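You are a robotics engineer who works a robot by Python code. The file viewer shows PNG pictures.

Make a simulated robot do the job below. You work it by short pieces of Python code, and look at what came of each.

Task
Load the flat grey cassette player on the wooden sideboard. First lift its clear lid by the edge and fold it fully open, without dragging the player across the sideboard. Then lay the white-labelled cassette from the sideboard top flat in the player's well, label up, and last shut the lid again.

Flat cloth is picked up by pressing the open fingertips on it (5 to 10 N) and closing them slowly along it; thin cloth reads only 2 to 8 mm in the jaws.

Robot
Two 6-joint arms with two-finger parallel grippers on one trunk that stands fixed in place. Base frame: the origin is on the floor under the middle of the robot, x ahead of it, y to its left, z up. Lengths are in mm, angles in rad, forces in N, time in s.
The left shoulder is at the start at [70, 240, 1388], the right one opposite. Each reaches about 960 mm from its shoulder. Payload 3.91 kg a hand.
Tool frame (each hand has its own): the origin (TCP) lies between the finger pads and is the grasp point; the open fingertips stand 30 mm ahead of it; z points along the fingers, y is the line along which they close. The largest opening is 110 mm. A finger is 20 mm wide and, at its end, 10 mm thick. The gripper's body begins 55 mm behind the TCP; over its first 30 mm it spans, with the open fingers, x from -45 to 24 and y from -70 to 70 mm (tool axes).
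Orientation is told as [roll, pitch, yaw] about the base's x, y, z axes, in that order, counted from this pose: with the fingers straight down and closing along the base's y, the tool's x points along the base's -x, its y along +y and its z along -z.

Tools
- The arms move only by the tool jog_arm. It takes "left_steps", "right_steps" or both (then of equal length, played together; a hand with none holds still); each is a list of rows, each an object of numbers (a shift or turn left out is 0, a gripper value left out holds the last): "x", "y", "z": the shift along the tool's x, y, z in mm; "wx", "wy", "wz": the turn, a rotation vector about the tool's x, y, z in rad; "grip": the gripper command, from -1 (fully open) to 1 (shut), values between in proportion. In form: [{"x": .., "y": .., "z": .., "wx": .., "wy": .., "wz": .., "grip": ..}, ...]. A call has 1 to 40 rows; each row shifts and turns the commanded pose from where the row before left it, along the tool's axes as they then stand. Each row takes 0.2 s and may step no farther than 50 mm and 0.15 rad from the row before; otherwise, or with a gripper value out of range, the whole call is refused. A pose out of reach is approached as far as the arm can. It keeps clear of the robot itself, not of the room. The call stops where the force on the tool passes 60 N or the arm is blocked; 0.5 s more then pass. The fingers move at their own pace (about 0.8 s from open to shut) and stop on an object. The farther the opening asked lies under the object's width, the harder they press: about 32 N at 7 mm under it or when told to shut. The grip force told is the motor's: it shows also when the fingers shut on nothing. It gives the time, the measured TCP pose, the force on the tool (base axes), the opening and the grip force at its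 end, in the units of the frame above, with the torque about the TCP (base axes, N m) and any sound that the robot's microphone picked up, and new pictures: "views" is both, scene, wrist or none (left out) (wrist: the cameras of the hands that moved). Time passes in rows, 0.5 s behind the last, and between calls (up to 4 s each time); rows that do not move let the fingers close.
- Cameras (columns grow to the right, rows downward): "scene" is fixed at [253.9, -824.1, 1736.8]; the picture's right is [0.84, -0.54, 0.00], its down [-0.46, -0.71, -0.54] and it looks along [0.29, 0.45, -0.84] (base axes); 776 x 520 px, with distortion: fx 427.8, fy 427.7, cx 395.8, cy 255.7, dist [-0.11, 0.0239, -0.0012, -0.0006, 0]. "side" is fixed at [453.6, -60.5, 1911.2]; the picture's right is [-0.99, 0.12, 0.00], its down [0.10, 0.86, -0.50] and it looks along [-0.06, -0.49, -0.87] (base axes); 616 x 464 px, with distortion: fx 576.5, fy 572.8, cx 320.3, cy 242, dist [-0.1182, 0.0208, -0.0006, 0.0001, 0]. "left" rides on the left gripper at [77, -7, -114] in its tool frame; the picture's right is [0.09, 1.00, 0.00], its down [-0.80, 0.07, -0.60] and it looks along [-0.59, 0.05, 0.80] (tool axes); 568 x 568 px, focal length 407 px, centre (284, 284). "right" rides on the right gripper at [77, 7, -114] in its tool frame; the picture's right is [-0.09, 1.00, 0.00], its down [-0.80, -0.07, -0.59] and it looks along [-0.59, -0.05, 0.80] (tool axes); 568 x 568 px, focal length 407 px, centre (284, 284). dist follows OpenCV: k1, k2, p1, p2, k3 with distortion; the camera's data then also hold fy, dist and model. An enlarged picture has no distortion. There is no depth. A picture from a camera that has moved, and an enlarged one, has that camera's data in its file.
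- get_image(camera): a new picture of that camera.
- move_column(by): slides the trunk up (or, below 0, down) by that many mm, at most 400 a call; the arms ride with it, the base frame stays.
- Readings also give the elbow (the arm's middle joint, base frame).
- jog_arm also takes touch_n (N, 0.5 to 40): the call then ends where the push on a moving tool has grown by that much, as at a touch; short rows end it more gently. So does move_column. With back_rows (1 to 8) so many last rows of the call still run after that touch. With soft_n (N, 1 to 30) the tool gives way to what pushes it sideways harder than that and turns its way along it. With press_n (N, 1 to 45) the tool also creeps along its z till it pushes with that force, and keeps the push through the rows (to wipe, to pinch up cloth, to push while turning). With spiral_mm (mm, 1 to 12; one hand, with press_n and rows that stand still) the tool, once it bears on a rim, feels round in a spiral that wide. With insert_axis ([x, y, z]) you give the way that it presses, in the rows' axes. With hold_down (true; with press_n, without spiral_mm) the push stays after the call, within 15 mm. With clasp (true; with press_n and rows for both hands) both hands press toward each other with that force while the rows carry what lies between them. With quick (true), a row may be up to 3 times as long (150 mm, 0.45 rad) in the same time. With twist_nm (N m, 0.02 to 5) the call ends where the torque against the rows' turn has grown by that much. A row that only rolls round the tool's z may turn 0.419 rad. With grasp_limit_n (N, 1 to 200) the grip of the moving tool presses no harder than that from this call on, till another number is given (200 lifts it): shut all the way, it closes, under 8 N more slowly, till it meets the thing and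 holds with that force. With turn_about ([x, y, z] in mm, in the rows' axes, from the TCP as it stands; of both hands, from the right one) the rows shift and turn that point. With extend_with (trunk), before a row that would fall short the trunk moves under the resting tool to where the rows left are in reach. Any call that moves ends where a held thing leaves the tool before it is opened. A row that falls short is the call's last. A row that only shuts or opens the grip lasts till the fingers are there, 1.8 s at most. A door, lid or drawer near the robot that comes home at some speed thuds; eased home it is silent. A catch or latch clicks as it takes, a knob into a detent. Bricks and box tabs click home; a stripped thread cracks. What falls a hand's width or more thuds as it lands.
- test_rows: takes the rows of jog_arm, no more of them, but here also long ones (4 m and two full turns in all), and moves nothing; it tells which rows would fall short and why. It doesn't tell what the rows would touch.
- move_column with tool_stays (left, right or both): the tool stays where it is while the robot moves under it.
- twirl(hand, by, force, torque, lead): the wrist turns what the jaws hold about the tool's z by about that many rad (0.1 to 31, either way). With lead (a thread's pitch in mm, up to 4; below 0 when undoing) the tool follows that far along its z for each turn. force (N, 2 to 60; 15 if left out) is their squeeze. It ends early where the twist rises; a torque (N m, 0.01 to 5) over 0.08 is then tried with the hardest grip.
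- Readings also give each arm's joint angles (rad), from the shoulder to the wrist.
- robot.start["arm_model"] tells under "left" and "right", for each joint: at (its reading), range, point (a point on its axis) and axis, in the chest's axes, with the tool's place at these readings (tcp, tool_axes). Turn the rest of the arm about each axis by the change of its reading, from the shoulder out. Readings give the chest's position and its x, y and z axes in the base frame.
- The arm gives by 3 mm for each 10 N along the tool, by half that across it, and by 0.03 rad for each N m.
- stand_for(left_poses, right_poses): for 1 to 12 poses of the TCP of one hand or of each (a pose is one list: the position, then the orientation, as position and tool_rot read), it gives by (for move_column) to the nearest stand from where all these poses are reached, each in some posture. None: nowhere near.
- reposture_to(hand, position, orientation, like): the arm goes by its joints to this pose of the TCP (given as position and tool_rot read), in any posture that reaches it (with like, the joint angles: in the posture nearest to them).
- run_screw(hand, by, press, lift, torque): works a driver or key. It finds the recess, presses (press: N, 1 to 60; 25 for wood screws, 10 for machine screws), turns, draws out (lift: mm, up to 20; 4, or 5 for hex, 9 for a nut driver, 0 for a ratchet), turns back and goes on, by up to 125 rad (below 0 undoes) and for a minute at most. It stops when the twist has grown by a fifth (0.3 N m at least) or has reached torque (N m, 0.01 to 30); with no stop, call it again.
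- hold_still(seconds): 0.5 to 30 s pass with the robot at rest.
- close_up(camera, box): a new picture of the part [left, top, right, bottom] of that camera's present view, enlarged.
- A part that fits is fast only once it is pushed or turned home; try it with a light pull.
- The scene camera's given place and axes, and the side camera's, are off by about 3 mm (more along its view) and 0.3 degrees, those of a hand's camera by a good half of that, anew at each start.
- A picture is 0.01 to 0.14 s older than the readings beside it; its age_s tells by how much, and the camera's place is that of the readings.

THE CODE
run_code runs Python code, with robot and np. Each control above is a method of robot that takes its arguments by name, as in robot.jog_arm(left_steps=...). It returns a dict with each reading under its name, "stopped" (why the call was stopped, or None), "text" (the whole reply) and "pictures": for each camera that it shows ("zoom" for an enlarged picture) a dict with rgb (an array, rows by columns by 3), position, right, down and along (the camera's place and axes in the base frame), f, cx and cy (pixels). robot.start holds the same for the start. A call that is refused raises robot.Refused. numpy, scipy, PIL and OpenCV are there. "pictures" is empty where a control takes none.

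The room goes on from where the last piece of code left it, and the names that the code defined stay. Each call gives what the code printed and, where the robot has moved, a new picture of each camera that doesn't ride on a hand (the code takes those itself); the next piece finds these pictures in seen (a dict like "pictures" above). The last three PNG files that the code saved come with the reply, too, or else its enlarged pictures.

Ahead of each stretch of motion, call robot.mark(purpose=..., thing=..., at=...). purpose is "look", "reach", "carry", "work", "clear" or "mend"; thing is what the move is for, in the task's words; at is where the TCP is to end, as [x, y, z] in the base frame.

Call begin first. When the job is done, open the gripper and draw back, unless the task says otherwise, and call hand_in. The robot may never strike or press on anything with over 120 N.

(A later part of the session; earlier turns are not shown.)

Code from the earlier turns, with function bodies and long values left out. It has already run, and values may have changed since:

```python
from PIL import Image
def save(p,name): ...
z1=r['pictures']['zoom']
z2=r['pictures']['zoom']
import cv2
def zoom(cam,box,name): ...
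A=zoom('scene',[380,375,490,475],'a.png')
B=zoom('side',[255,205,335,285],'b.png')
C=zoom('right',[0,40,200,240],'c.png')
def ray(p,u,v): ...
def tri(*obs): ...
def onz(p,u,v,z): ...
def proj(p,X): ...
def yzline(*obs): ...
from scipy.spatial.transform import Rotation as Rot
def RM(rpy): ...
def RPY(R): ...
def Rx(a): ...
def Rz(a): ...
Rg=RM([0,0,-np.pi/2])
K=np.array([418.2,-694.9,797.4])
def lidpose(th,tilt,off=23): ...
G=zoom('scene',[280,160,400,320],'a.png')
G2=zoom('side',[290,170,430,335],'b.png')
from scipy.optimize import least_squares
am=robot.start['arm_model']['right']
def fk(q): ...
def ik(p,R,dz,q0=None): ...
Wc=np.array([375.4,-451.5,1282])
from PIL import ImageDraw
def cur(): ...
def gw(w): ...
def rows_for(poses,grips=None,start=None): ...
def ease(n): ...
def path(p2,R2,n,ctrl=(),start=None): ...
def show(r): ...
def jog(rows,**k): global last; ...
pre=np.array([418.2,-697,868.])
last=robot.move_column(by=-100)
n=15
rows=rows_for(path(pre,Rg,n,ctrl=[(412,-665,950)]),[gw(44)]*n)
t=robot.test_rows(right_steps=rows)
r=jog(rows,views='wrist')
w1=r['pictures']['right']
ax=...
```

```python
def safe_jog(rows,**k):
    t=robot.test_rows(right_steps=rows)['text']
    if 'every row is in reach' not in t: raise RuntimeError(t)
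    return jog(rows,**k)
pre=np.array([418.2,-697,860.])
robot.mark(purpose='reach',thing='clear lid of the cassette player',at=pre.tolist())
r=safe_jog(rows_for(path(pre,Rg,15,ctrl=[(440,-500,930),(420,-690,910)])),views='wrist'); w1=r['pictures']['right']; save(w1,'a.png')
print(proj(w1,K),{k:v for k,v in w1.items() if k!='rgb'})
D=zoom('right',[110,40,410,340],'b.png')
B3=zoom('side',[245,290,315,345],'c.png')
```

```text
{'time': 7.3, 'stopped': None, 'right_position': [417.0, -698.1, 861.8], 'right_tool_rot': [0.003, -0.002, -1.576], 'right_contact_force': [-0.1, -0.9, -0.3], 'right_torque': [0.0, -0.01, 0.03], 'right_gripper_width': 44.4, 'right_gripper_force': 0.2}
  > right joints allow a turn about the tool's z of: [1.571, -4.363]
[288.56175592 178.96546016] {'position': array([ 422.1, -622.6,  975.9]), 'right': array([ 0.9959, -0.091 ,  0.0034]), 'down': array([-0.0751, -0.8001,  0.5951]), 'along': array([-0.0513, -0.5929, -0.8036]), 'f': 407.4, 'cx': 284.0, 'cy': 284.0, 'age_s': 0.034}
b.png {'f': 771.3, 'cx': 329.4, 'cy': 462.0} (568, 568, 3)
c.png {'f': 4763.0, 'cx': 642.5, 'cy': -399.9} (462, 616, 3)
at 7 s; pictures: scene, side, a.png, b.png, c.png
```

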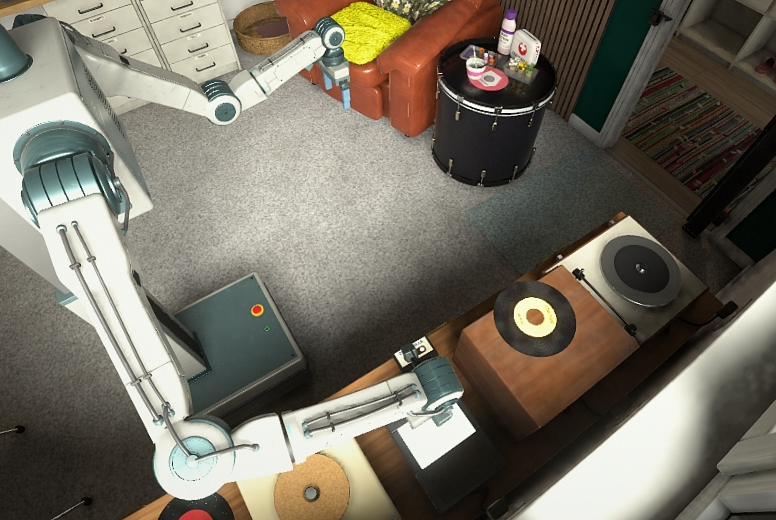

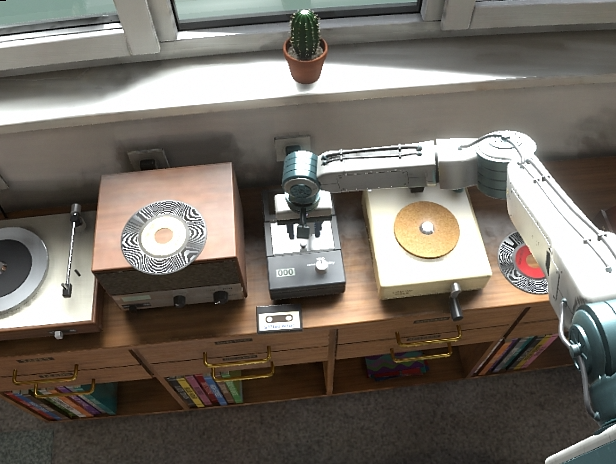

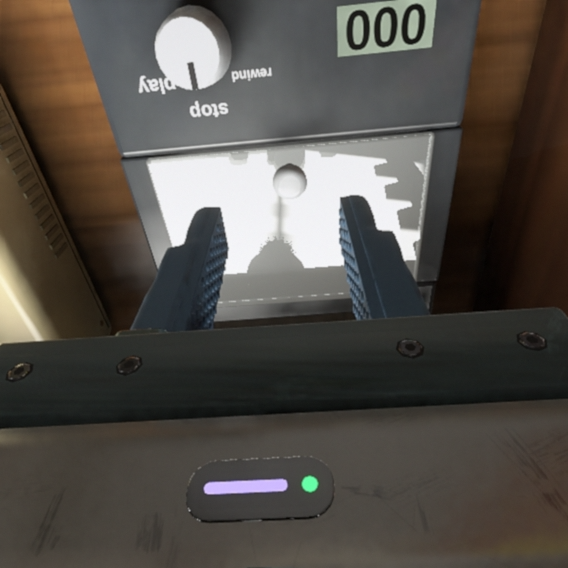

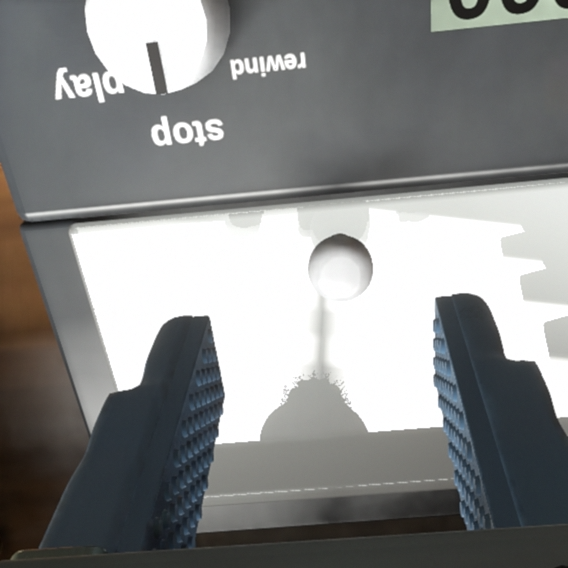

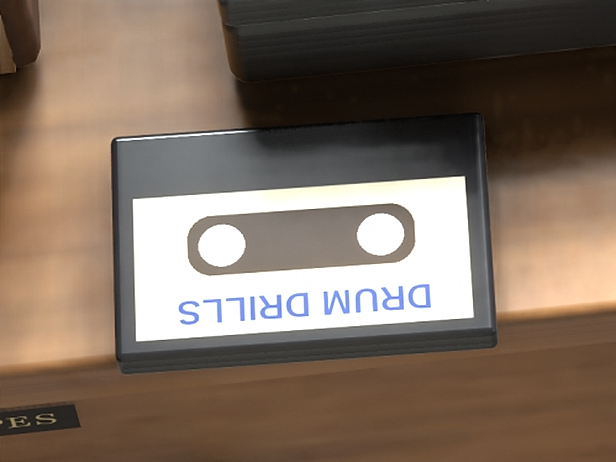

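```python
print('knob',tri((D,340.7,267),(C,136,337)),tri((D,340.7,267),(A,346.5,199.5),(B,355,225),(C,136,337)), 'dia',64/771.3*((K-w1['position'])@w1['along']))
print('counter',tri((w1,337,57),(C,306,374)),tri((w1,432,47),(C,339,469)),tri((w1,336,6),(C,353,369)))
print('lid front',tri((D,69,226),(C,105,113)),tri((w1,434,132),(C,256,490)))
print('lid back',tri((w1,416,288),(C,29,509)), onz(D,330,488,781),onz(D,330,493,781),onz(D,330,522,778))
E=zoom('right',[330,230,450,330],'a.png')
F=zoom('scene',[405,425,490,480],'b.png')
Gs=zoom('side',[258,205,345,270],'c.png')
```

```text
knob (array([ 419.1, -695.5,  797.1]), [0.6, 0.6]) (array([ 418.3, -695.2,  797.4]), [0.8, 0.8, 0.7, 1.0]) dia 15.475946791131854
counter (array([ 444.2, -649.9,  776. ]), [1.2, 1.2]) (array([ 485. , -650.6,  774.3]), [0.7, 0.7]) (array([ 444.2, -631.7,  774.9]), [1.2, 1.2])
lid front (array([ 350.1, -684.8,  779.3]), [1.1, 1.1]) (array([ 489.4, -685.8,  777.5]), [0.9, 0.9])
lid back (array([ 488.7, -778.3,  780.4]), [0.8, 0.8]) [ 408.9 -776.8  781. ] [ 408.7 -778.9  781. ] [ 407.4 -793.8  778. ]
a.png {'f': 1928.4, 'cx': -217.7, 'cy': 302.9} (568, 568, 3)
b.png {'f': 3667.6, 'cx': -72.0, 'cy': -1479.4} (519, 776, 3)
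c.png {'f': 4065.8, 'cx': 440.6, 'cy': 262.8} (462, 616, 3)
at 7 s; pictures: a.png, b.png, c.png
```

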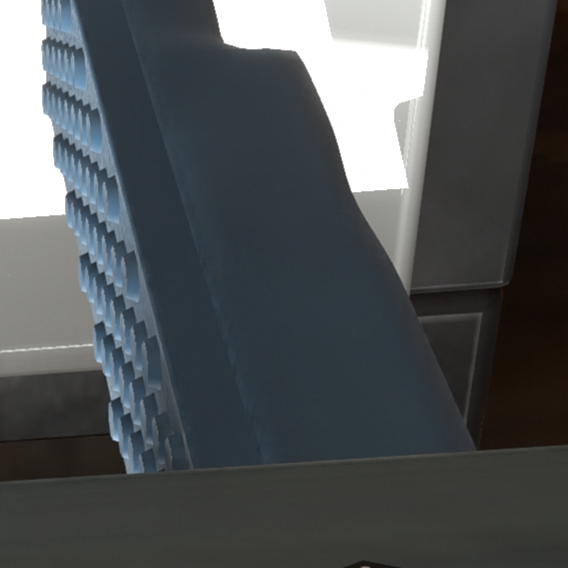

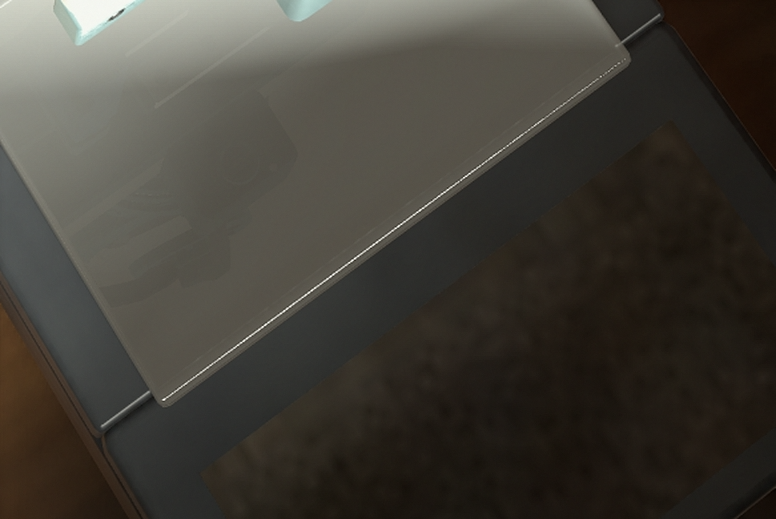

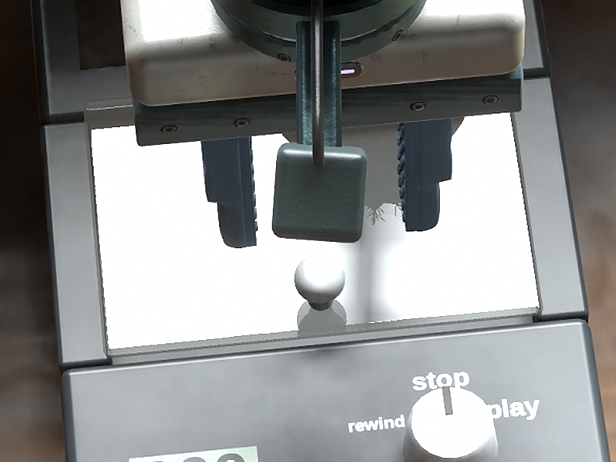

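```python
p,R=cur()
for s in(-1,1):
    for x in (10,8,7):
        X=p+R@np.array([x,s*22.2,30]); print(s,x,proj(D,X).round(1),proj(Gs,X).round(1))
    print('scene',proj(F,p+R@np.array([-10,s*22.2,30])).round(1),proj(F,p+R@np.array([-10,s*32.2,30])).round(1))
for a in (tri((D,208,316),(Gs,405,231)),tri((D,436,297),(Gs,256,246))): print(a, R.T@(a[0]-p))
```

```text
-1 10 [222.7 306.8] [392.9 233.5]
-1 8 [224.4 315.8] [392.2 227.9]
-1 7 [225.2 320.3] [391.9 225.1]
scene [165.9 -22.2] [130.5   2.3]
1 10 [443.  289.1] [249.  247.2]
1 8 [443.  298.4] [248.4 241.6]
1 7 [443. 303.] [248.1 238.8]
scene [ 320.4 -128.7] [ 354.5 -152.2]
(array([ 390.6, -692.2,  825.9]), [0.3, 0.3]) [  5.83433219 -26.53789021  35.80895071]
(array([ 437.5, -689.6,  831.1]), [0.7, 0.7]) [ 8.66794248 20.36335134 30.7439538 ]
at 7 s; pictures: none, as the robot has not moved
```

```python
gp=np.array([421.2,-697.5,820.3])
robot.mark(purpose='reach',thing='clear lid of the cassette player',at=gp.tolist())
n=6; r=safe_jog(rows_for(path(gp,Rg,n),[gw(30)]*n),views='wrist'); w2=r['pictures']['right']
D2=zoom('right',[200,140,380,320],'a.png'); Gs2=zoom('side',[258,205,345,270],'b.png')
print(proj(D2,K))
```

```text
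{'time': 8.9, 'stopped': None, 'right_position': [419.8, -696.2, 821.5], 'right_tool_rot': [0.001, 0.0, -1.576], 'right_contact_force': [-0.5, 0.5, 0.7], 'right_torque': [-0.02, 0.01, 0.03], 'right_gripper_width': 30.6, 'right_gripper_force': 0.1}
  > right joints allow a turn about the tool's z of: [1.571, -4.189]
a.png {'f': 1285.6, 'cx': 265.1, 'cy': 454.4} (568, 568, 3)
b.png {'f': 4065.8, 'cx': 440.6, 'cy': 262.8} (462, 616, 3)
[249.64557822 270.92654302]
at 9 s; pictures: scene, side, a.png, b.png
```

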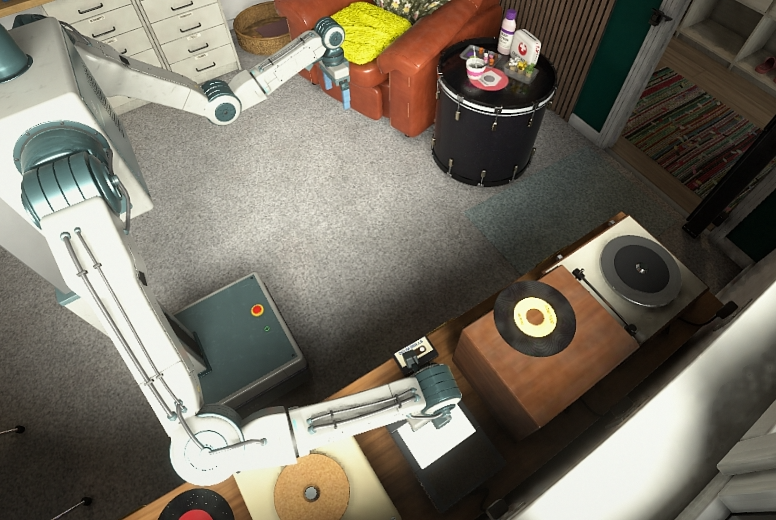

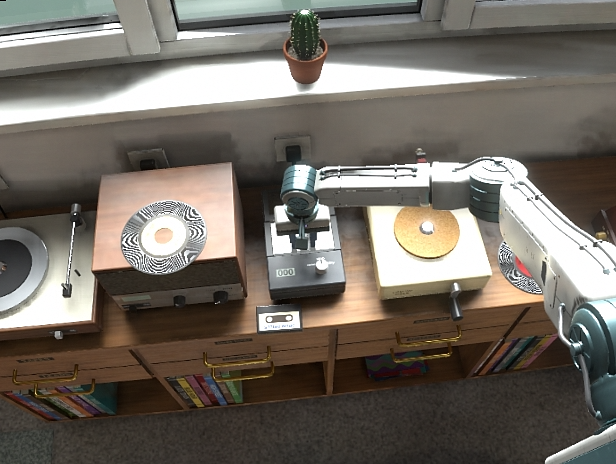

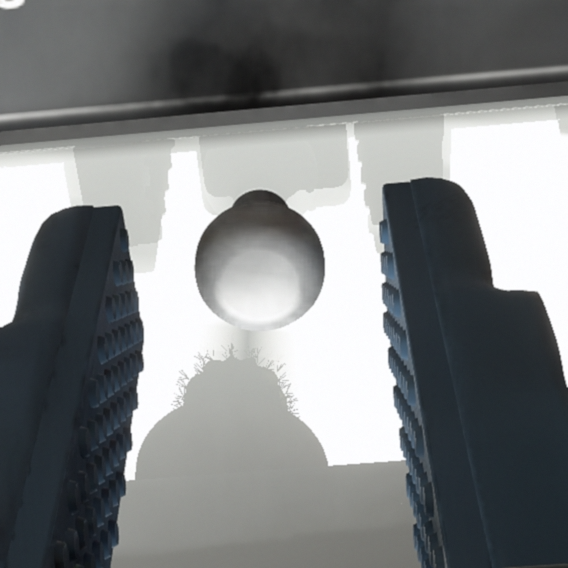

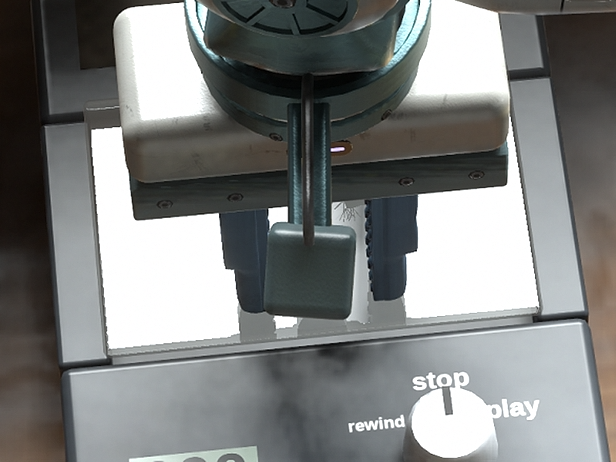

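```python
print(tri((D,340.7,267),(D2,260,265),(C,136,337)))
p,R=cur()
r=jog([{'z':1.5,'grip':1.0},{'grip':1.0},{},{},{}],grasp_limit_n=6,views='wrist'); 
D3=zoom('right',[200,140,380,320],'a.png')
p0,Rgr=cur()
H=np.array([419,-779,779.5]); Kb=np.array([419,-695.3,797.2]); offk=p0-Kb; print(offk)
def arcp(th): return H+Rx(np.radians(th))@(Kb-H)+offk
def arc(t0,t1,n,e=True):
    s=ease(n) if e else np.arange(1,n+1)/n
    return rows_for([(arcp(t0+(t1-t0)*k),Rgr) for k in s],start=(arcp(t0),Rgr))
if 11<r['right_gripper_width']<18:
    robot.mark(purpose='work',thing='clear lid of the cassette player',at=arcp(105).tolist())
    r=safe_jog(arc(0,40,12,False),touch_n=4,views='wrist'); save(r['pictures']['right'],'b.png')
    D4=zoom('right',[200,140,380,320],'a.png')
    zoom('side',[250,180,360,310],'c.png')
```

```text
(array([ 419.3, -695.6,  796.2]), [0.9, 0.7, 0.3])
{'time': 10.6, 'stopped': None, 'right_position': [419.7, -698.5, 819.5], 'right_tool_rot': [0.007, 0.0, -1.572], 'right_contact_force': [-1.4, 1.4, 0.0], 'right_torque': [0.03, -0.03, -0.03], 'right_gripper_width': 16.0, 'right_gripper_force': 4.1}
  > right joints allow a turn about the tool's z of: [1.571, -4.189]
a.png {'f': 1285.6, 'cx': 265.1, 'cy': 454.4} (568, 568, 3)
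[ 0.7 -3.2 22.3]
{'time': 13.7, 'stopped': "stopped in row 12 (right hand): the force on the tool changed by as much as was asked; the commanded pose now lies on the row's line, as far along as the tool got", 'right_position': [420.7, -723.3, 866.6], 'right_tool_rot': [0.001, 0.004, -1.571], 'right_contact_force': [-0.7, 1.5, 1.6], 'right_torque': [0.0, 0.0, -0.04], 'right_gripper_width': 16.0, 'right_gripper_force': 4.7}
  > right joints allow a turn about the tool's z of: [1.571, -4.189]
  > stopped in row 12 (right hand): the force on the tool changed by as much as was asked; the commanded pose now lies on the row's line, as far along as the tool got
a.png {'f': 1285.6, 'cx': 265.1, 'cy': 454.4} (568, 568, 3)
c.png {'f': 2028.7, 'cx': 362.0, 'cy': 220.0} (462, 616, 3)
at 14 s; pictures: scene, side, b.png, a.png, c.png
```

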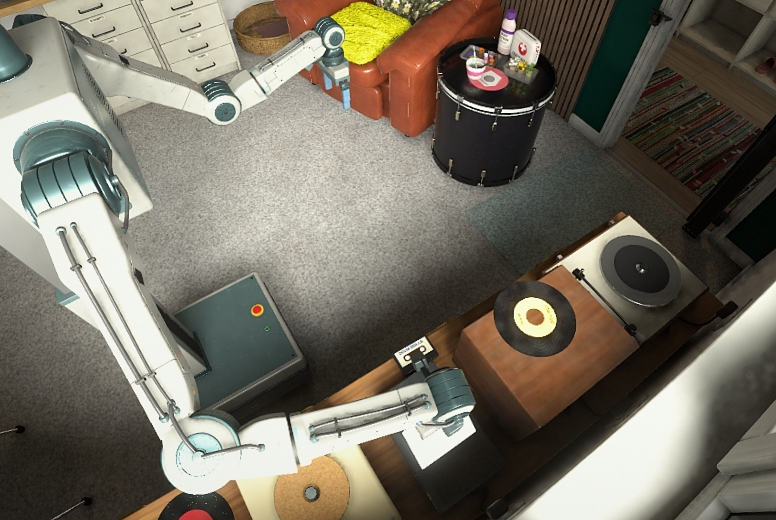

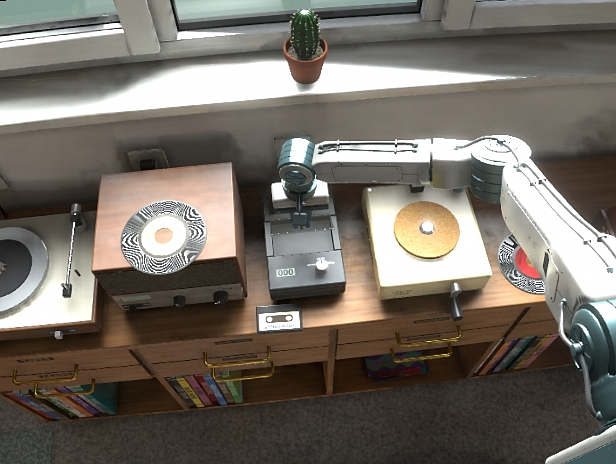

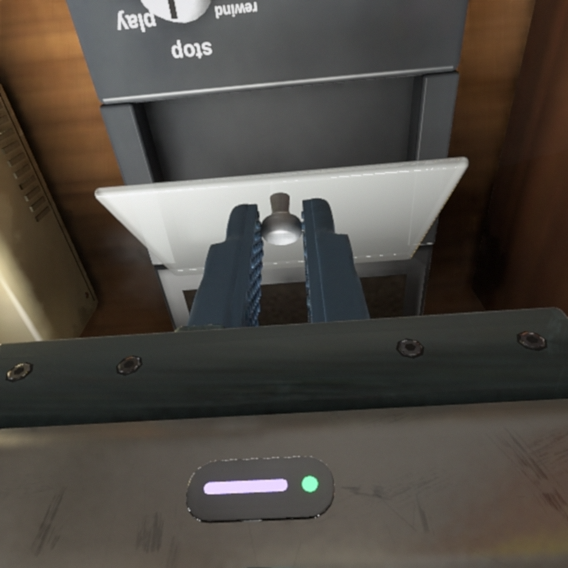

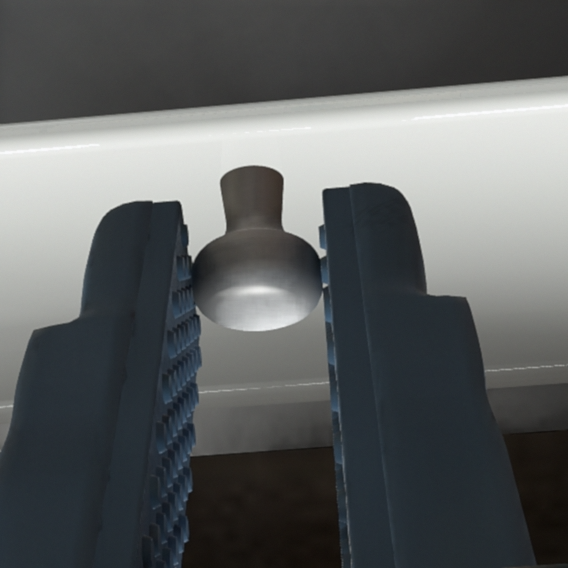

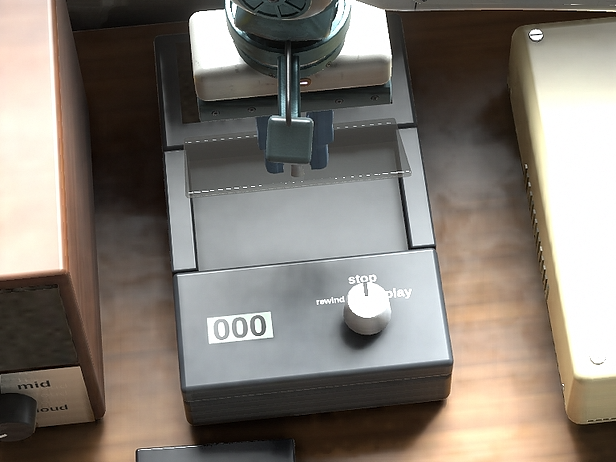

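```python
w3=last['pictures']['right']; Gs3=zoom('side',[258,205,345,270],'a.png')
save(D3,'b.png')
print(cur()[0], arcp(37))
print('counter now', onz(Gs3,0,0,778))
F3=zoom('scene',[395,400,495,480],'c.png')
```

```text
a.png {'f': 4065.8, 'cx': 440.6, 'cy': 262.8} (462, 616, 3)
[ 420.7 -723.3  866.6] [ 419.7        -726.00633372  866.30776597]
counter now [ 512.2 -824.2  778. ]
c.png {'f': 2555.1, 'cx': 82.0, 'cy': -874.2} (519, 776, 3)
at 14 s; pictures: a.png, b.png, c.png
```

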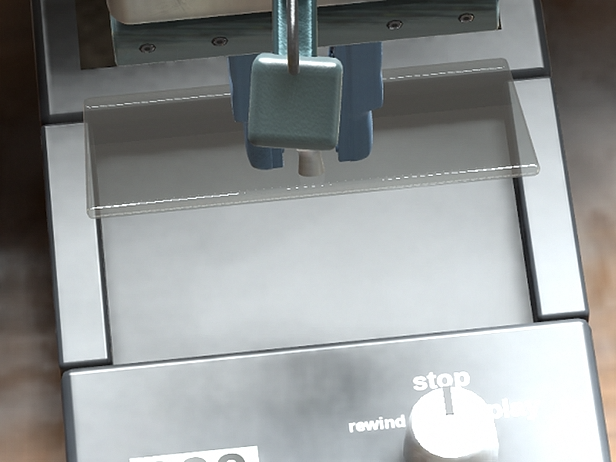

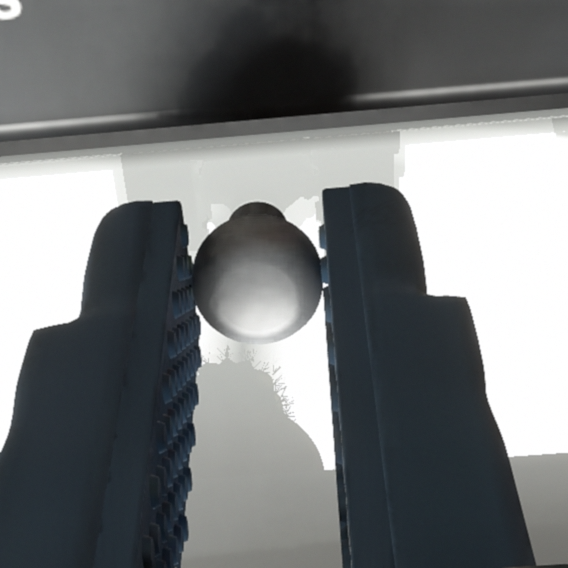

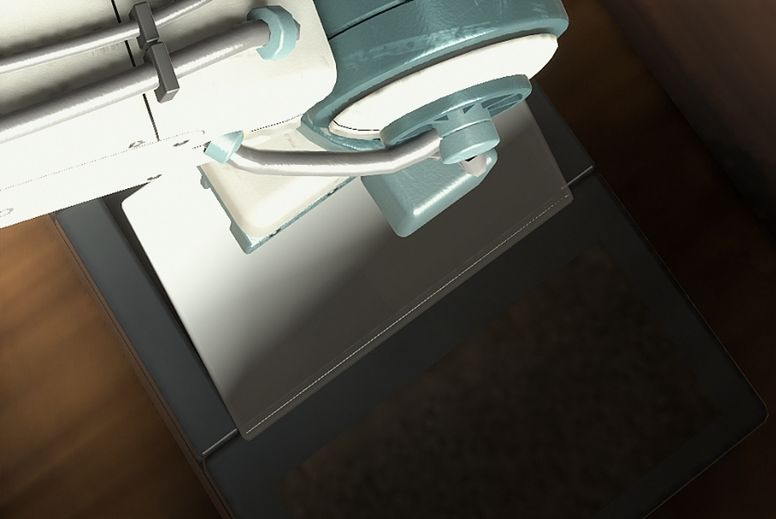

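```python
b0=yzline((F,400,232),(Gs,105,101.5)); b1=yzline((F3,410,322),(Gs3,105,90)); print(b0,b1)
print(onz(F,165,407,781),onz(F3,247,440,781),onz(F,630,64,781),onz(F3,573,201,781))
print(onz(F,103,428,778),onz(F3,203,455,778))
f0=yzline((A,199,277),(Gs,540,311)); f1=yzline((F3,122,203),(Gs3,539,170)); print(f0,f1)
a0=np.arctan2(*(f0-b0)[::-1]); a1=np.arctan2(*(f1-b1)[::-1]); th=a1-a0; print(np.degrees(th),np.linalg.norm(f0-b0),np.linalg.norm(f1-b1))
R2=np.array([[np.cos(th),-np.sin(th)],[np.sin(th),np.cos(th)]])
for x0,x1 in((b0,b1),(f0,f1)): print(np.linalg.solve(np.eye(2)-R2,x1-R2@x0))
print(p0,cur()[0])
```

```text
[-778.8  780.3] [-779.9  785.6]
[ 348.6 -779.1  781. ] [ 348.6 -779.1  781. ] [ 486.5 -779.2  781. ] [ 487.1 -779.5  781. ]
[ 334.3 -774.7  778. ] [ 334.  -774.6  778. ]
[-684.5  779.6] [-702.2  837.2]
34.01315051652172 94.3025980554088 93.27298644302107
[-788.01420311  781.15176917]
[-787.51190546  779.46483114]
[ 419.7 -698.5  819.5] [ 420.7 -723.3  866.6]
at 14 s; pictures: none, as the robot has not moved
```

```python
pc=cur()[0]
ths=np.linspace(30,42,121); t_old=ths[np.argmin([np.linalg.norm((arcp(t)-pc)[1:]) for t in ths])]; cmd=arcp(t_old); print(t_old,cmd)
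H=np.array([419,-786.3,779.7])
def ang(p): 
    v=p-offk-H; v0=Kb-H
    return np.degrees(np.arctan2(v[2],v[1])-np.arctan2(v0[2],v0[1])), np.linalg.norm(v[1:])-np.linalg.norm(v0[1:])
t0=ang(pc)[0]; print(ang(pc))
n=20; P=[(arcp(t0+(95-t0)*k),Rgr) for k in np.arange(1,n+1)/n]
robot.mark(purpose='work',thing='clear lid of the cassette player',at=arcp(105).tolist())
r=safe_jog(rows_for(P,start=(cmd,Rgr)),touch_n=4.5,views='wrist'); w4=r['pictures']['right']; save(w4,'a.png'); print(ang(cur()[0]),arcp(95))
D5=zoom('right',[200,140,380,320],'b.png')
S4=zoom('side',[220,70,400,310],'c.png')
```

```text
35.8 [ 419.7        -724.6677092   865.11678699]
(np.float64(33.41364209507885), np.float64(-0.1709296443606121))
{'time': 15.6, 'stopped': "stopped in row 7 (right hand): the force on the tool changed by as much as was asked; the commanded pose now lies on the row's line, as far along as the tool got", 'right_position': [420.5, -739.9, 878.9], 'right_tool_rot': [0.002, -0.005, -1.57], 'right_contact_force': [-0.4, -1.6, -2.6], 'right_torque': [-0.05, 0.05, -0.01], 'right_gripper_width': 16.0, 'right_gripper_force': 4.2}
  > right joints allow a turn about the tool's z of: [1.571, -4.189]
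  > stopped in row 7 (right hand): the force on the tool changed by as much as was asked; the commanded pose now lies on the row's line, as far along as the tool got
(np.float64(46.292719954455386), np.float64(-1.1591104301464554)) [ 419.7        -814.86457981  891.12849203]
b.png {'f': 1285.6, 'cx': 265.1, 'cy': 454.4} (568, 568, 3)
c.png {'f': 1089.9, 'cx': 327.7, 'cy': 331.8} (462, 616, 3)
at 16 s; pictures: scene, side, a.png, b.png, c.png
```

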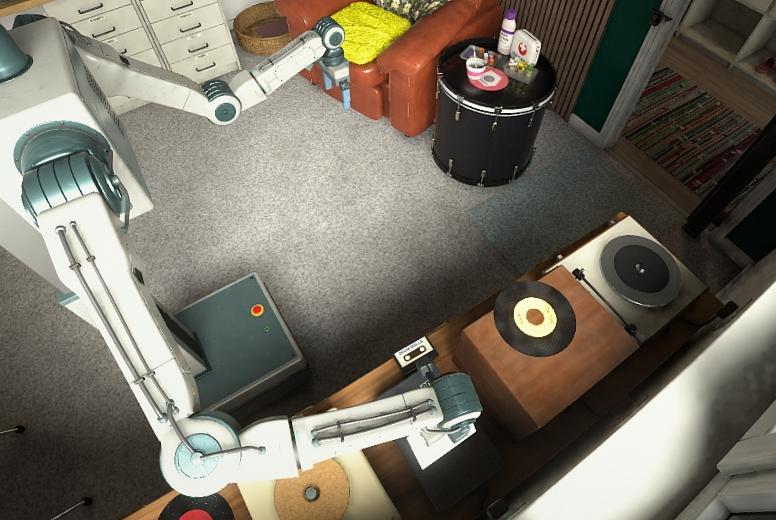

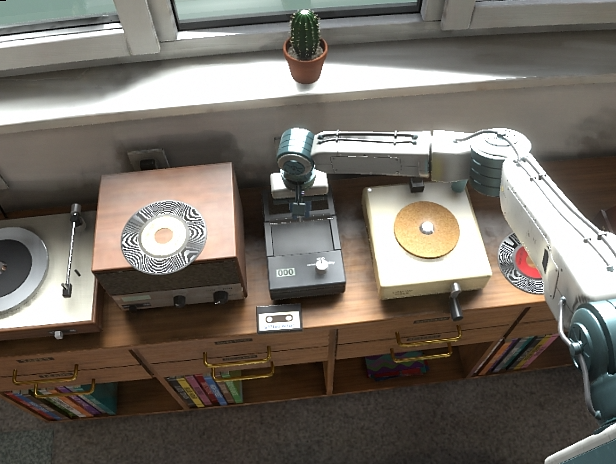

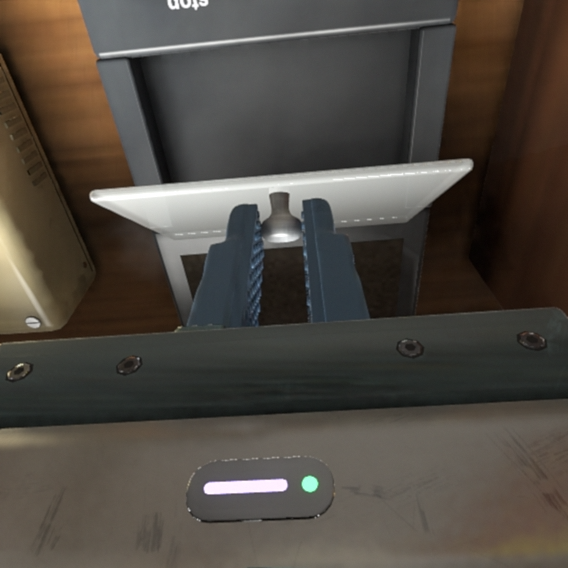

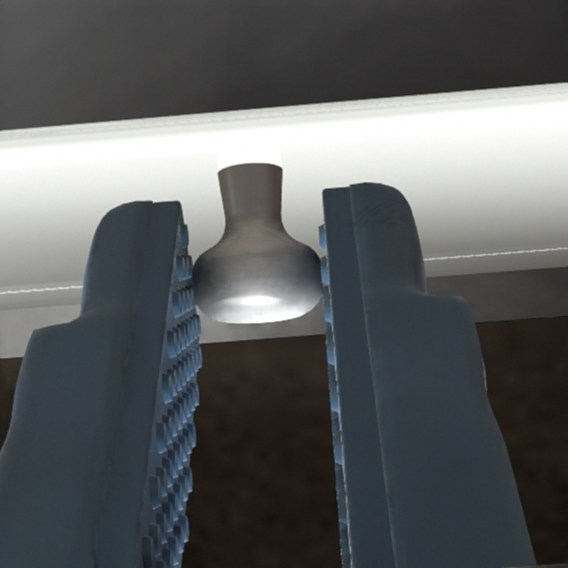

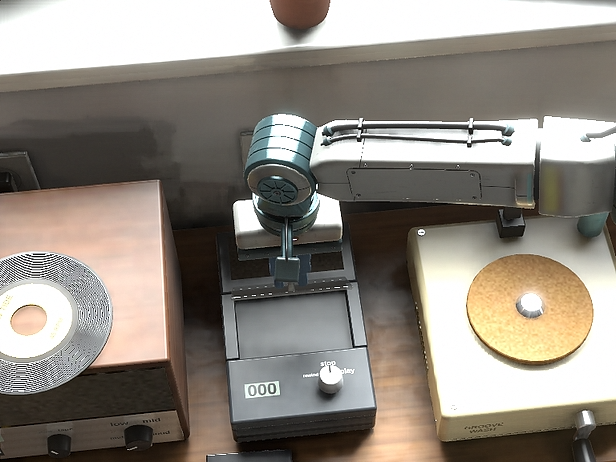

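```python
Gs4=zoom('side',[258,205,345,270],'a.png'); F4=zoom('scene',[395,400,495,480],'b.png')
print(cur()[0]); print(tri((w4,90,194),(S4,357,283)),tri((w4,473,162),(S4,232,298)))
print(tri((w3,95,192),(Gs3,539,170)),tri((w3,468,160),(Gs3,88,213)))
print(tri((w1,147,160),(Gs,540,311)),tri((w1,434,133),(Gs,107,352)))
```

```text
a.png {'f': 4065.8, 'cx': 440.6, 'cy': 262.8} (462, 616, 3)
b.png {'f': 2555.1, 'cx': 82.0, 'cy': -874.2} (519, 776, 3)
[ 420.5 -739.9  878.9]
(array([ 342.4, -726.1,  844.7]), [3.0, 3.0]) (array([ 486. , -718.3,  856.8]), [0.0, 0.0])
(array([ 347.4, -705.5,  831.5]), [0.1, 0.1]) (array([ 487.3, -702.4,  838.7]), [0.3, 0.3])
(array([ 348. , -687.6,  774.4]), [0.2, 0.2]) (array([ 487. , -684.9,  781.7]), [0.4, 0.4])
at 16 s; pictures: a.png, b.png
```

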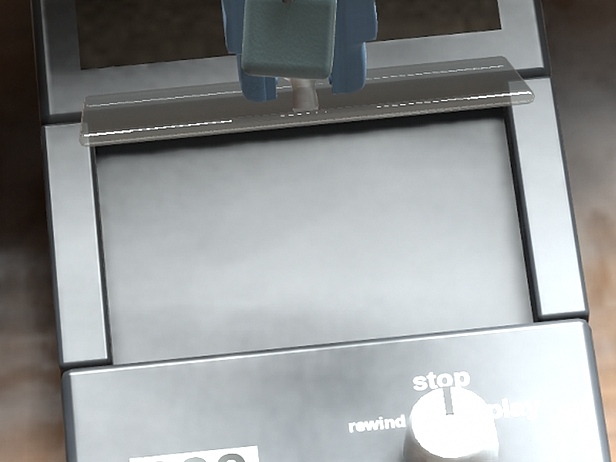

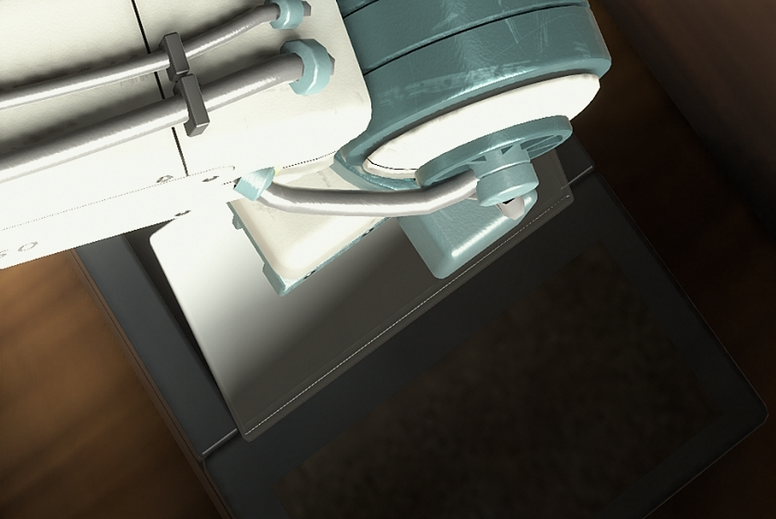

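```python
pc=cur()[0]
H=np.array([419,-783.7,779.7]); print(ang(pc)); t0=ang(pc)[0]
rad=arcp(t0)-offk-H; rad/=np.linalg.norm(rad); cmd=arcp(t0)+0.9*rad
n=16; P=[(arcp(t0+(95-t0)*k),Rgr) for k in np.arange(1,n+1)/n]
robot.mark(purpose='work',thing='clear lid of the cassette player',at=arcp(105).tolist())
r=safe_jog(rows_for(P,start=(cmd,Rgr)),touch_n=7.5,views='wrist'); w5=r['pictures']['right']; save(w5,'a.png'); print(ang(cur()[0]),arcp(95))
D5=zoom('right',[200,140,380,320],'b.png')
S4=zoom('side',[220,70,400,310],'c.png')
```

```text
(np.float64(47.369710522729555), np.float64(0.009986625659649917))
{'time': 19.5, 'stopped': "stopped in row 16 (right hand): the force on the tool changed by as much as was asked; the commanded pose now lies on the row's line, as far along as the tool got", 'right_position': [419.8, -804.4, 891.5], 'right_tool_rot': [0.003, -0.005, -1.572], 'right_contact_force': [1.1, 0.4, -2.8], 'right_torque': [-0.01, -0.03, -0.04], 'right_gripper_width': 16.0, 'right_gripper_force': 4.5}
  > right joints allow a turn about the tool's z of: [1.92, -4.014]
  > stopped in row 16 (right hand): the force on the tool changed by as much as was asked; the commanded pose now lies on the row's line, as far along as the tool got
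(np.float64(89.86579033488466), np.float64(1.0793093944302399)) [ 419.7        -812.03797488  888.53838581]
b.png {'f': 1285.6, 'cx': 265.1, 'cy': 454.4} (568, 568, 3)
c.png {'f': 1089.9, 'cx': 327.7, 'cy': 331.8} (462, 616, 3)
at 20 s; pictures: scene, side, a.png, b.png, c.png
```

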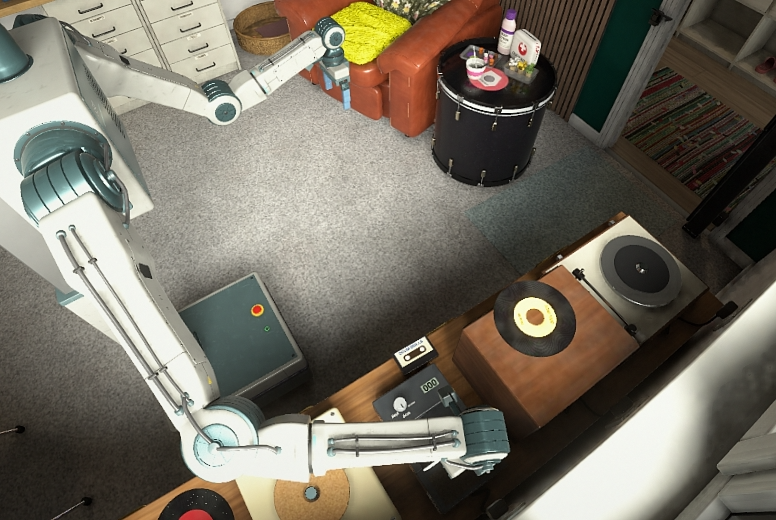

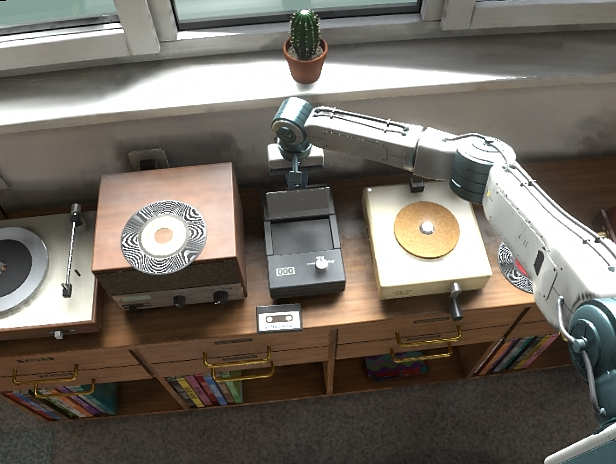

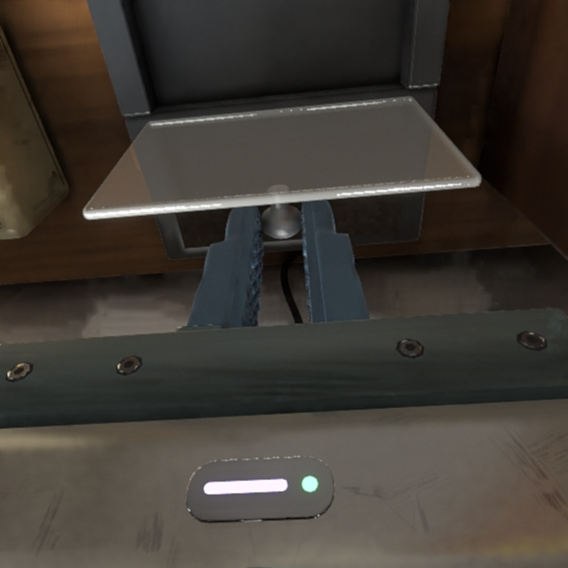

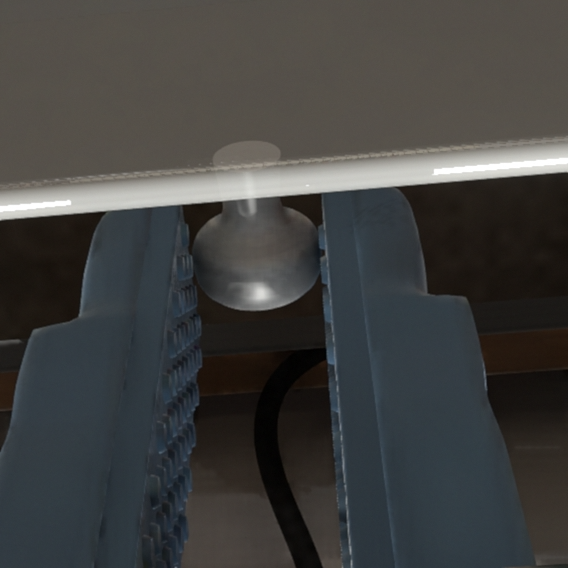

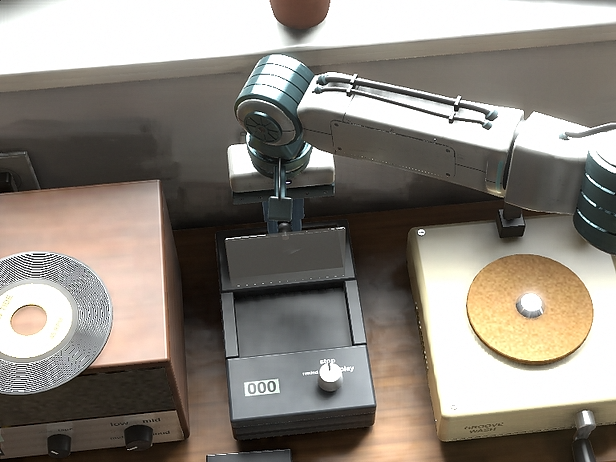

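```python
Gs5=zoom('side',[258,205,345,270],'a.png'); z5=zoom('scene',[350,320,530,520],'b.png'); z6=zoom('side',[230,170,390,350],'c.png')
def track(p0,p1,u,v,h=14,s=25):
    g0=cv2.cvtColor(p0['rgb'],cv2.COLOR_RGB2GRAY).astype(np.float32); g1=cv2.cvtColor(p1['rgb'],cv2.COLOR_RGB2GRAY).astype(np.float32)
    T=g0[v-h:v+h+1,u-h:u+h+1]; I=g1[v-h-s:v+h+s+1,u-h-s:u+h+s+1]
    m=cv2.matchTemplate(I,T,cv2.TM_CCOEFF_NORMED); j,i=np.unravel_index(m.argmax(),m.shape)
    def sub(a,b,c): return 0.5*(a-c)/(a-2*b+c)
    try: di=sub(*m[j,i-1:i+2]); dj=sub(*m[j-1:j+2,i])
    except: di=dj=0
    return round(u+i-s+float(di),1),round(v+j-s+float(dj),1),round(float(m.max()),2)
a=track(z1,z5,355,158,22); b=track(z2,z6,246,262,22); print(a,b)
print(tri((z1,355,158),(z2,246,262)),tri((z5,*a[:2]),(z6,*b[:2])))
print(track(z1,z5,386,489,10,10),track(z2,z6,186,52,10,10),track(z1,z5,215,201,10,10),track(z2,z6,208,328,10,10))
```

```text
a.png {'f': 4065.8, 'cx': 440.6, 'cy': 262.8} (462, 616, 3)
b.png {'f': 1032.4, 'cx': 274.1, 'cy': -156.0} (519, 776, 3)
c.png {'f': 1461.2, 'cx': 334.2, 'cy': 184.3} (462, 616, 3)
(np.float64(356.8), np.float64(160.6), 0.9) (np.float64(245.8), np.float64(259.1), 0.82)
(array([ 462.7, -639. ,  776.6]), [0.3, 0.3]) (array([ 462.7, -641.8,  776.6]), [0.3, 0.3])
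(np.float64(389.0), np.float64(492.2), 0.88) (np.float64(185.0), np.float64(50.0), 0.74) (np.float64(216.7), np.float64(204.0), 0.91) (np.float64(207.9), np.float64(325.3), 0.99)
at 20 s; pictures: a.png, b.png, c.png
```

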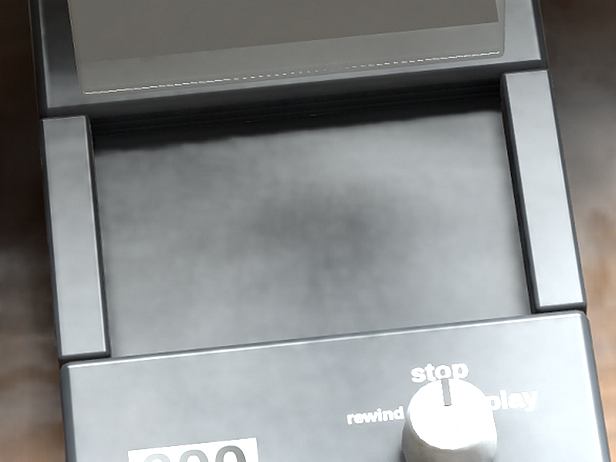

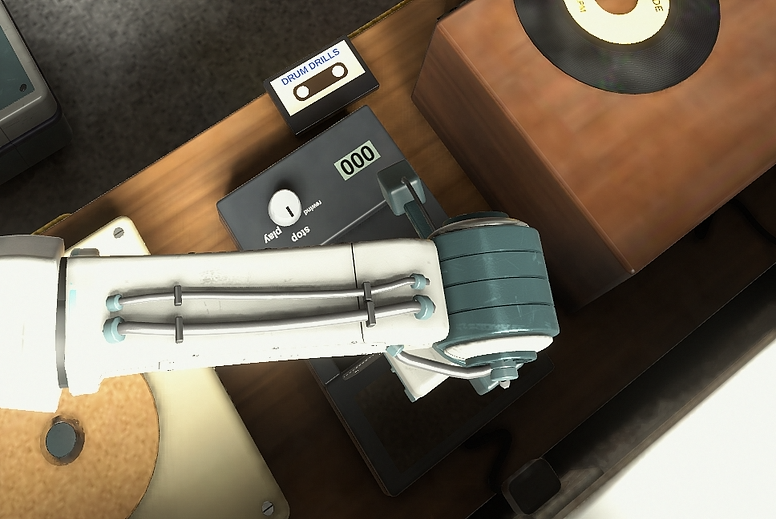

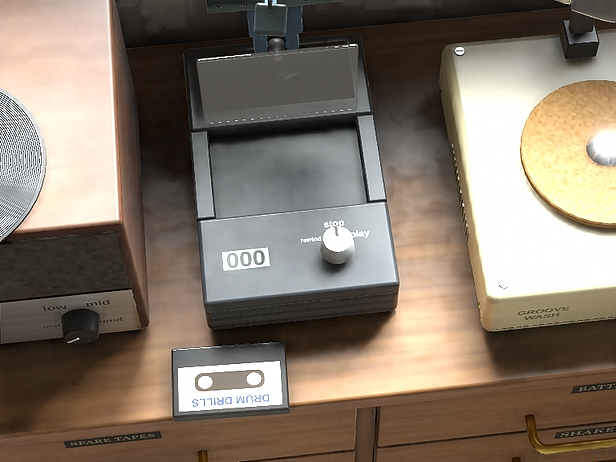

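```python
Wl=zoom('right',[70,90,220,240],'a.png'); Wr=zoom('right',[350,70,500,220],'b.png'); Gs6=zoom('side',[258,175,345,240],'c.png')
def bywidth(p,a,b,w,ax=np.array([1.,0,0])):
    o,d1=ray(p,*a); _,d2=ray(p,*b)
    e1=d1/np.linalg.norm(d1-ax*(d1@ax)); e2=d2/np.linalg.norm(d2-ax*(d2@ax)); s=w/abs((e2-e1)@ax)
    return (o+s*e1).round(1),(o+s*e2).round(1)
p,R=cur()
for w in (138,140):
  print('closed front',bywidth(w1,(146.5,160),(434.5,133),w))
  t=bywidth(w5,(82.5,213),(481.5,182),w); b=bywidth(w5,(148.5,123),(412.5,98),w); print(t,b)
  tm=(t[0]+t[1])/2; bm=(b[0]+b[1])/2; d=tm-bm; print(np.degrees(np.arctan2(d[2],d[1])),np.linalg.norm(d),R.T@(tm-p))
```

```text
a.png {'f': 1542.7, 'cx': 810.3, 'cy': 734.6} (568, 568, 3)
b.png {'f': 1542.7, 'cx': -249.9, 'cy': 810.3} (568, 568, 3)
c.png {'f': 4054.7, 'cx': 440.6, 'cy': 475.8} (462, 616, 3)
closed front (array([ 349.9, -685.7,  780.6]), array([ 487.9, -685.6,  780.6]))
(array([ 350.1, -786.7,  876. ]), array([ 488.1, -787.2,  876.3])) (array([ 350.3, -781.4,  782.6]), array([ 488.3, -781.2,  782.5]))
93.45436782419044 93.77058440683841 [17.52567635 -0.76678796 15.26033108]
closed front (array([ 348.8, -686.6,  777.8]), array([ 488.8, -686.5,  777.7]))
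(array([ 349. , -787.6,  874.1]), array([ 489. , -788.1,  874.4])) (array([ 349.2, -782.2,  779.3]), array([ 489.2, -782. ,  779.3]))
93.46549642049229 95.12415571241623 [16.63506785 -0.87141756 17.16450259]
at 20 s; pictures: a.png, b.png, c.png
```

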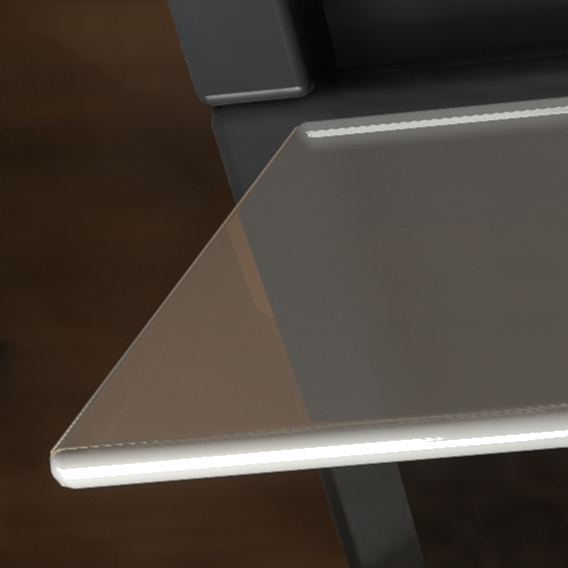

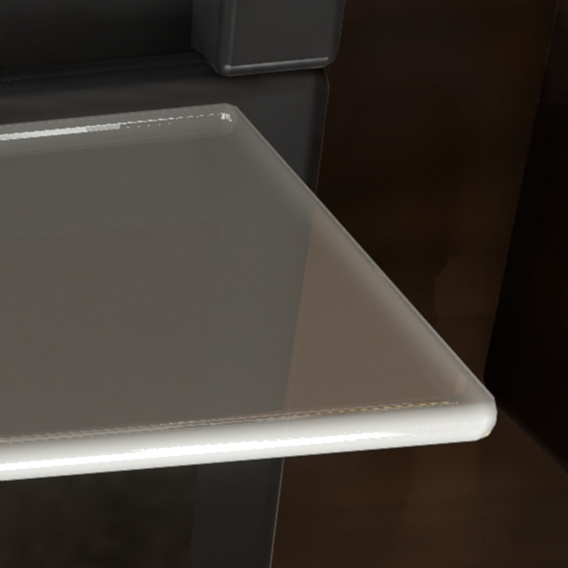

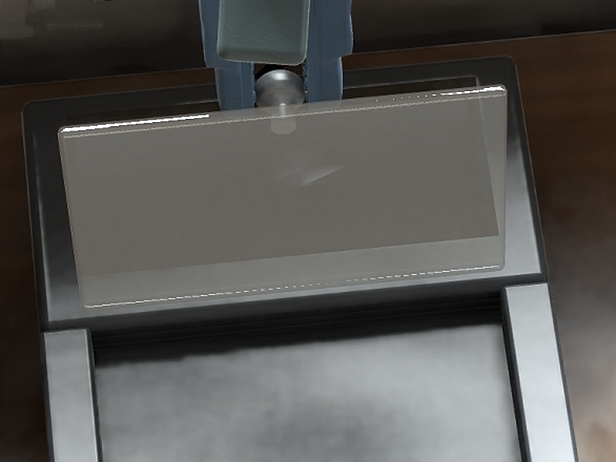

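```python
pc=cur()[0]
H2=np.array([419,-782.8,781.]); kb=np.array([419,-803,864.3]); off2=pc-kb
def arc2(th,dr=0): 
    v=Rx(np.radians(th-92.5))@(kb-H2); return H2+v*(1+dr/np.linalg.norm(v))+off2
robot.mark(purpose='work',thing='clear lid of the cassette player',at=arc2(110).tolist())
P=[(arc2(93.5,-0.6),Rgr),(arc2(94.5,-1.0),Rgr),(arc2(95.5,-1.0),Rgr)]
r=safe_jog(rows_for(P,start=(pc,Rgr)),grasp_limit_n=4)
f=np.array(r['right_contact_force'])
if f[1]<2.2:
    P=[(arc2(t,-1.0),Rgr) for t in np.arange(96.5,113.6,1.0)]
    r=safe_jog(rows_for(P,start=(arc2(95.5,-1),Rgr)),touch_n=3)
w6=robot.get_image(camera='right')['pictures']['right']; save(w6,'a.png')
D6=zoom('right',[200,140,380,320],'b.png')
z7=zoom('side',[230,170,390,350],'c.png'); print(track(z6,z7,246,259,22),track(z6,z7,208,325,10,10))
S5=zoom('side',[220,70,400,310],'c.png')
```

```text
{'time': 20.5, 'stopped': None, 'right_position': [420.8, -807.7, 891.0], 'right_tool_rot': [0.003, -0.004, -1.57], 'right_contact_force': [2.3, 1.2, 0.2], 'right_torque': [0.01, -0.05, -0.01], 'right_gripper_width': 16.0, 'right_gripper_force': 4.5}
  > right joints allow a turn about the tool's z of: [1.92, -4.014]
{'time': 21.6, 'stopped': "stopped in row 3 (right hand): the force on the tool changed by as much as was asked; the commanded pose now lies on the row's line, as far along as the tool got", 'right_position': [420.8, -807.7, 891.0], 'right_tool_rot': [0.002, -0.003, -1.569], 'right_contact_force': [1.3, 0.5, -2.3], 'right_torque': [0.03, -0.06, 0.0], 'right_gripper_width': 16.0, 'right_gripper_force': 4.0}
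  > right joints allow a turn about the tool's z of: [1.92, -4.014]
  > stopped in row 3 (right hand): the force on the tool changed by as much as was asked; the commanded pose now lies on the row's line, as far along as the tool got
b.png {'f': 1285.6, 'cx': 265.1, 'cy': 454.4} (568, 568, 3)
c.png {'f': 1461.2, 'cx': 334.2, 'cy': 184.3} (462, 616, 3)
(np.float64(246.0), np.float64(259.0), 1.0) (np.float64(208.0), np.float64(325.0), 1.0)
c.png {'f': 1089.9, 'cx': 327.7, 'cy': 331.8} (462, 616, 3)
at 22 s; pictures: scene, side, a.png, b.png, c.png
```

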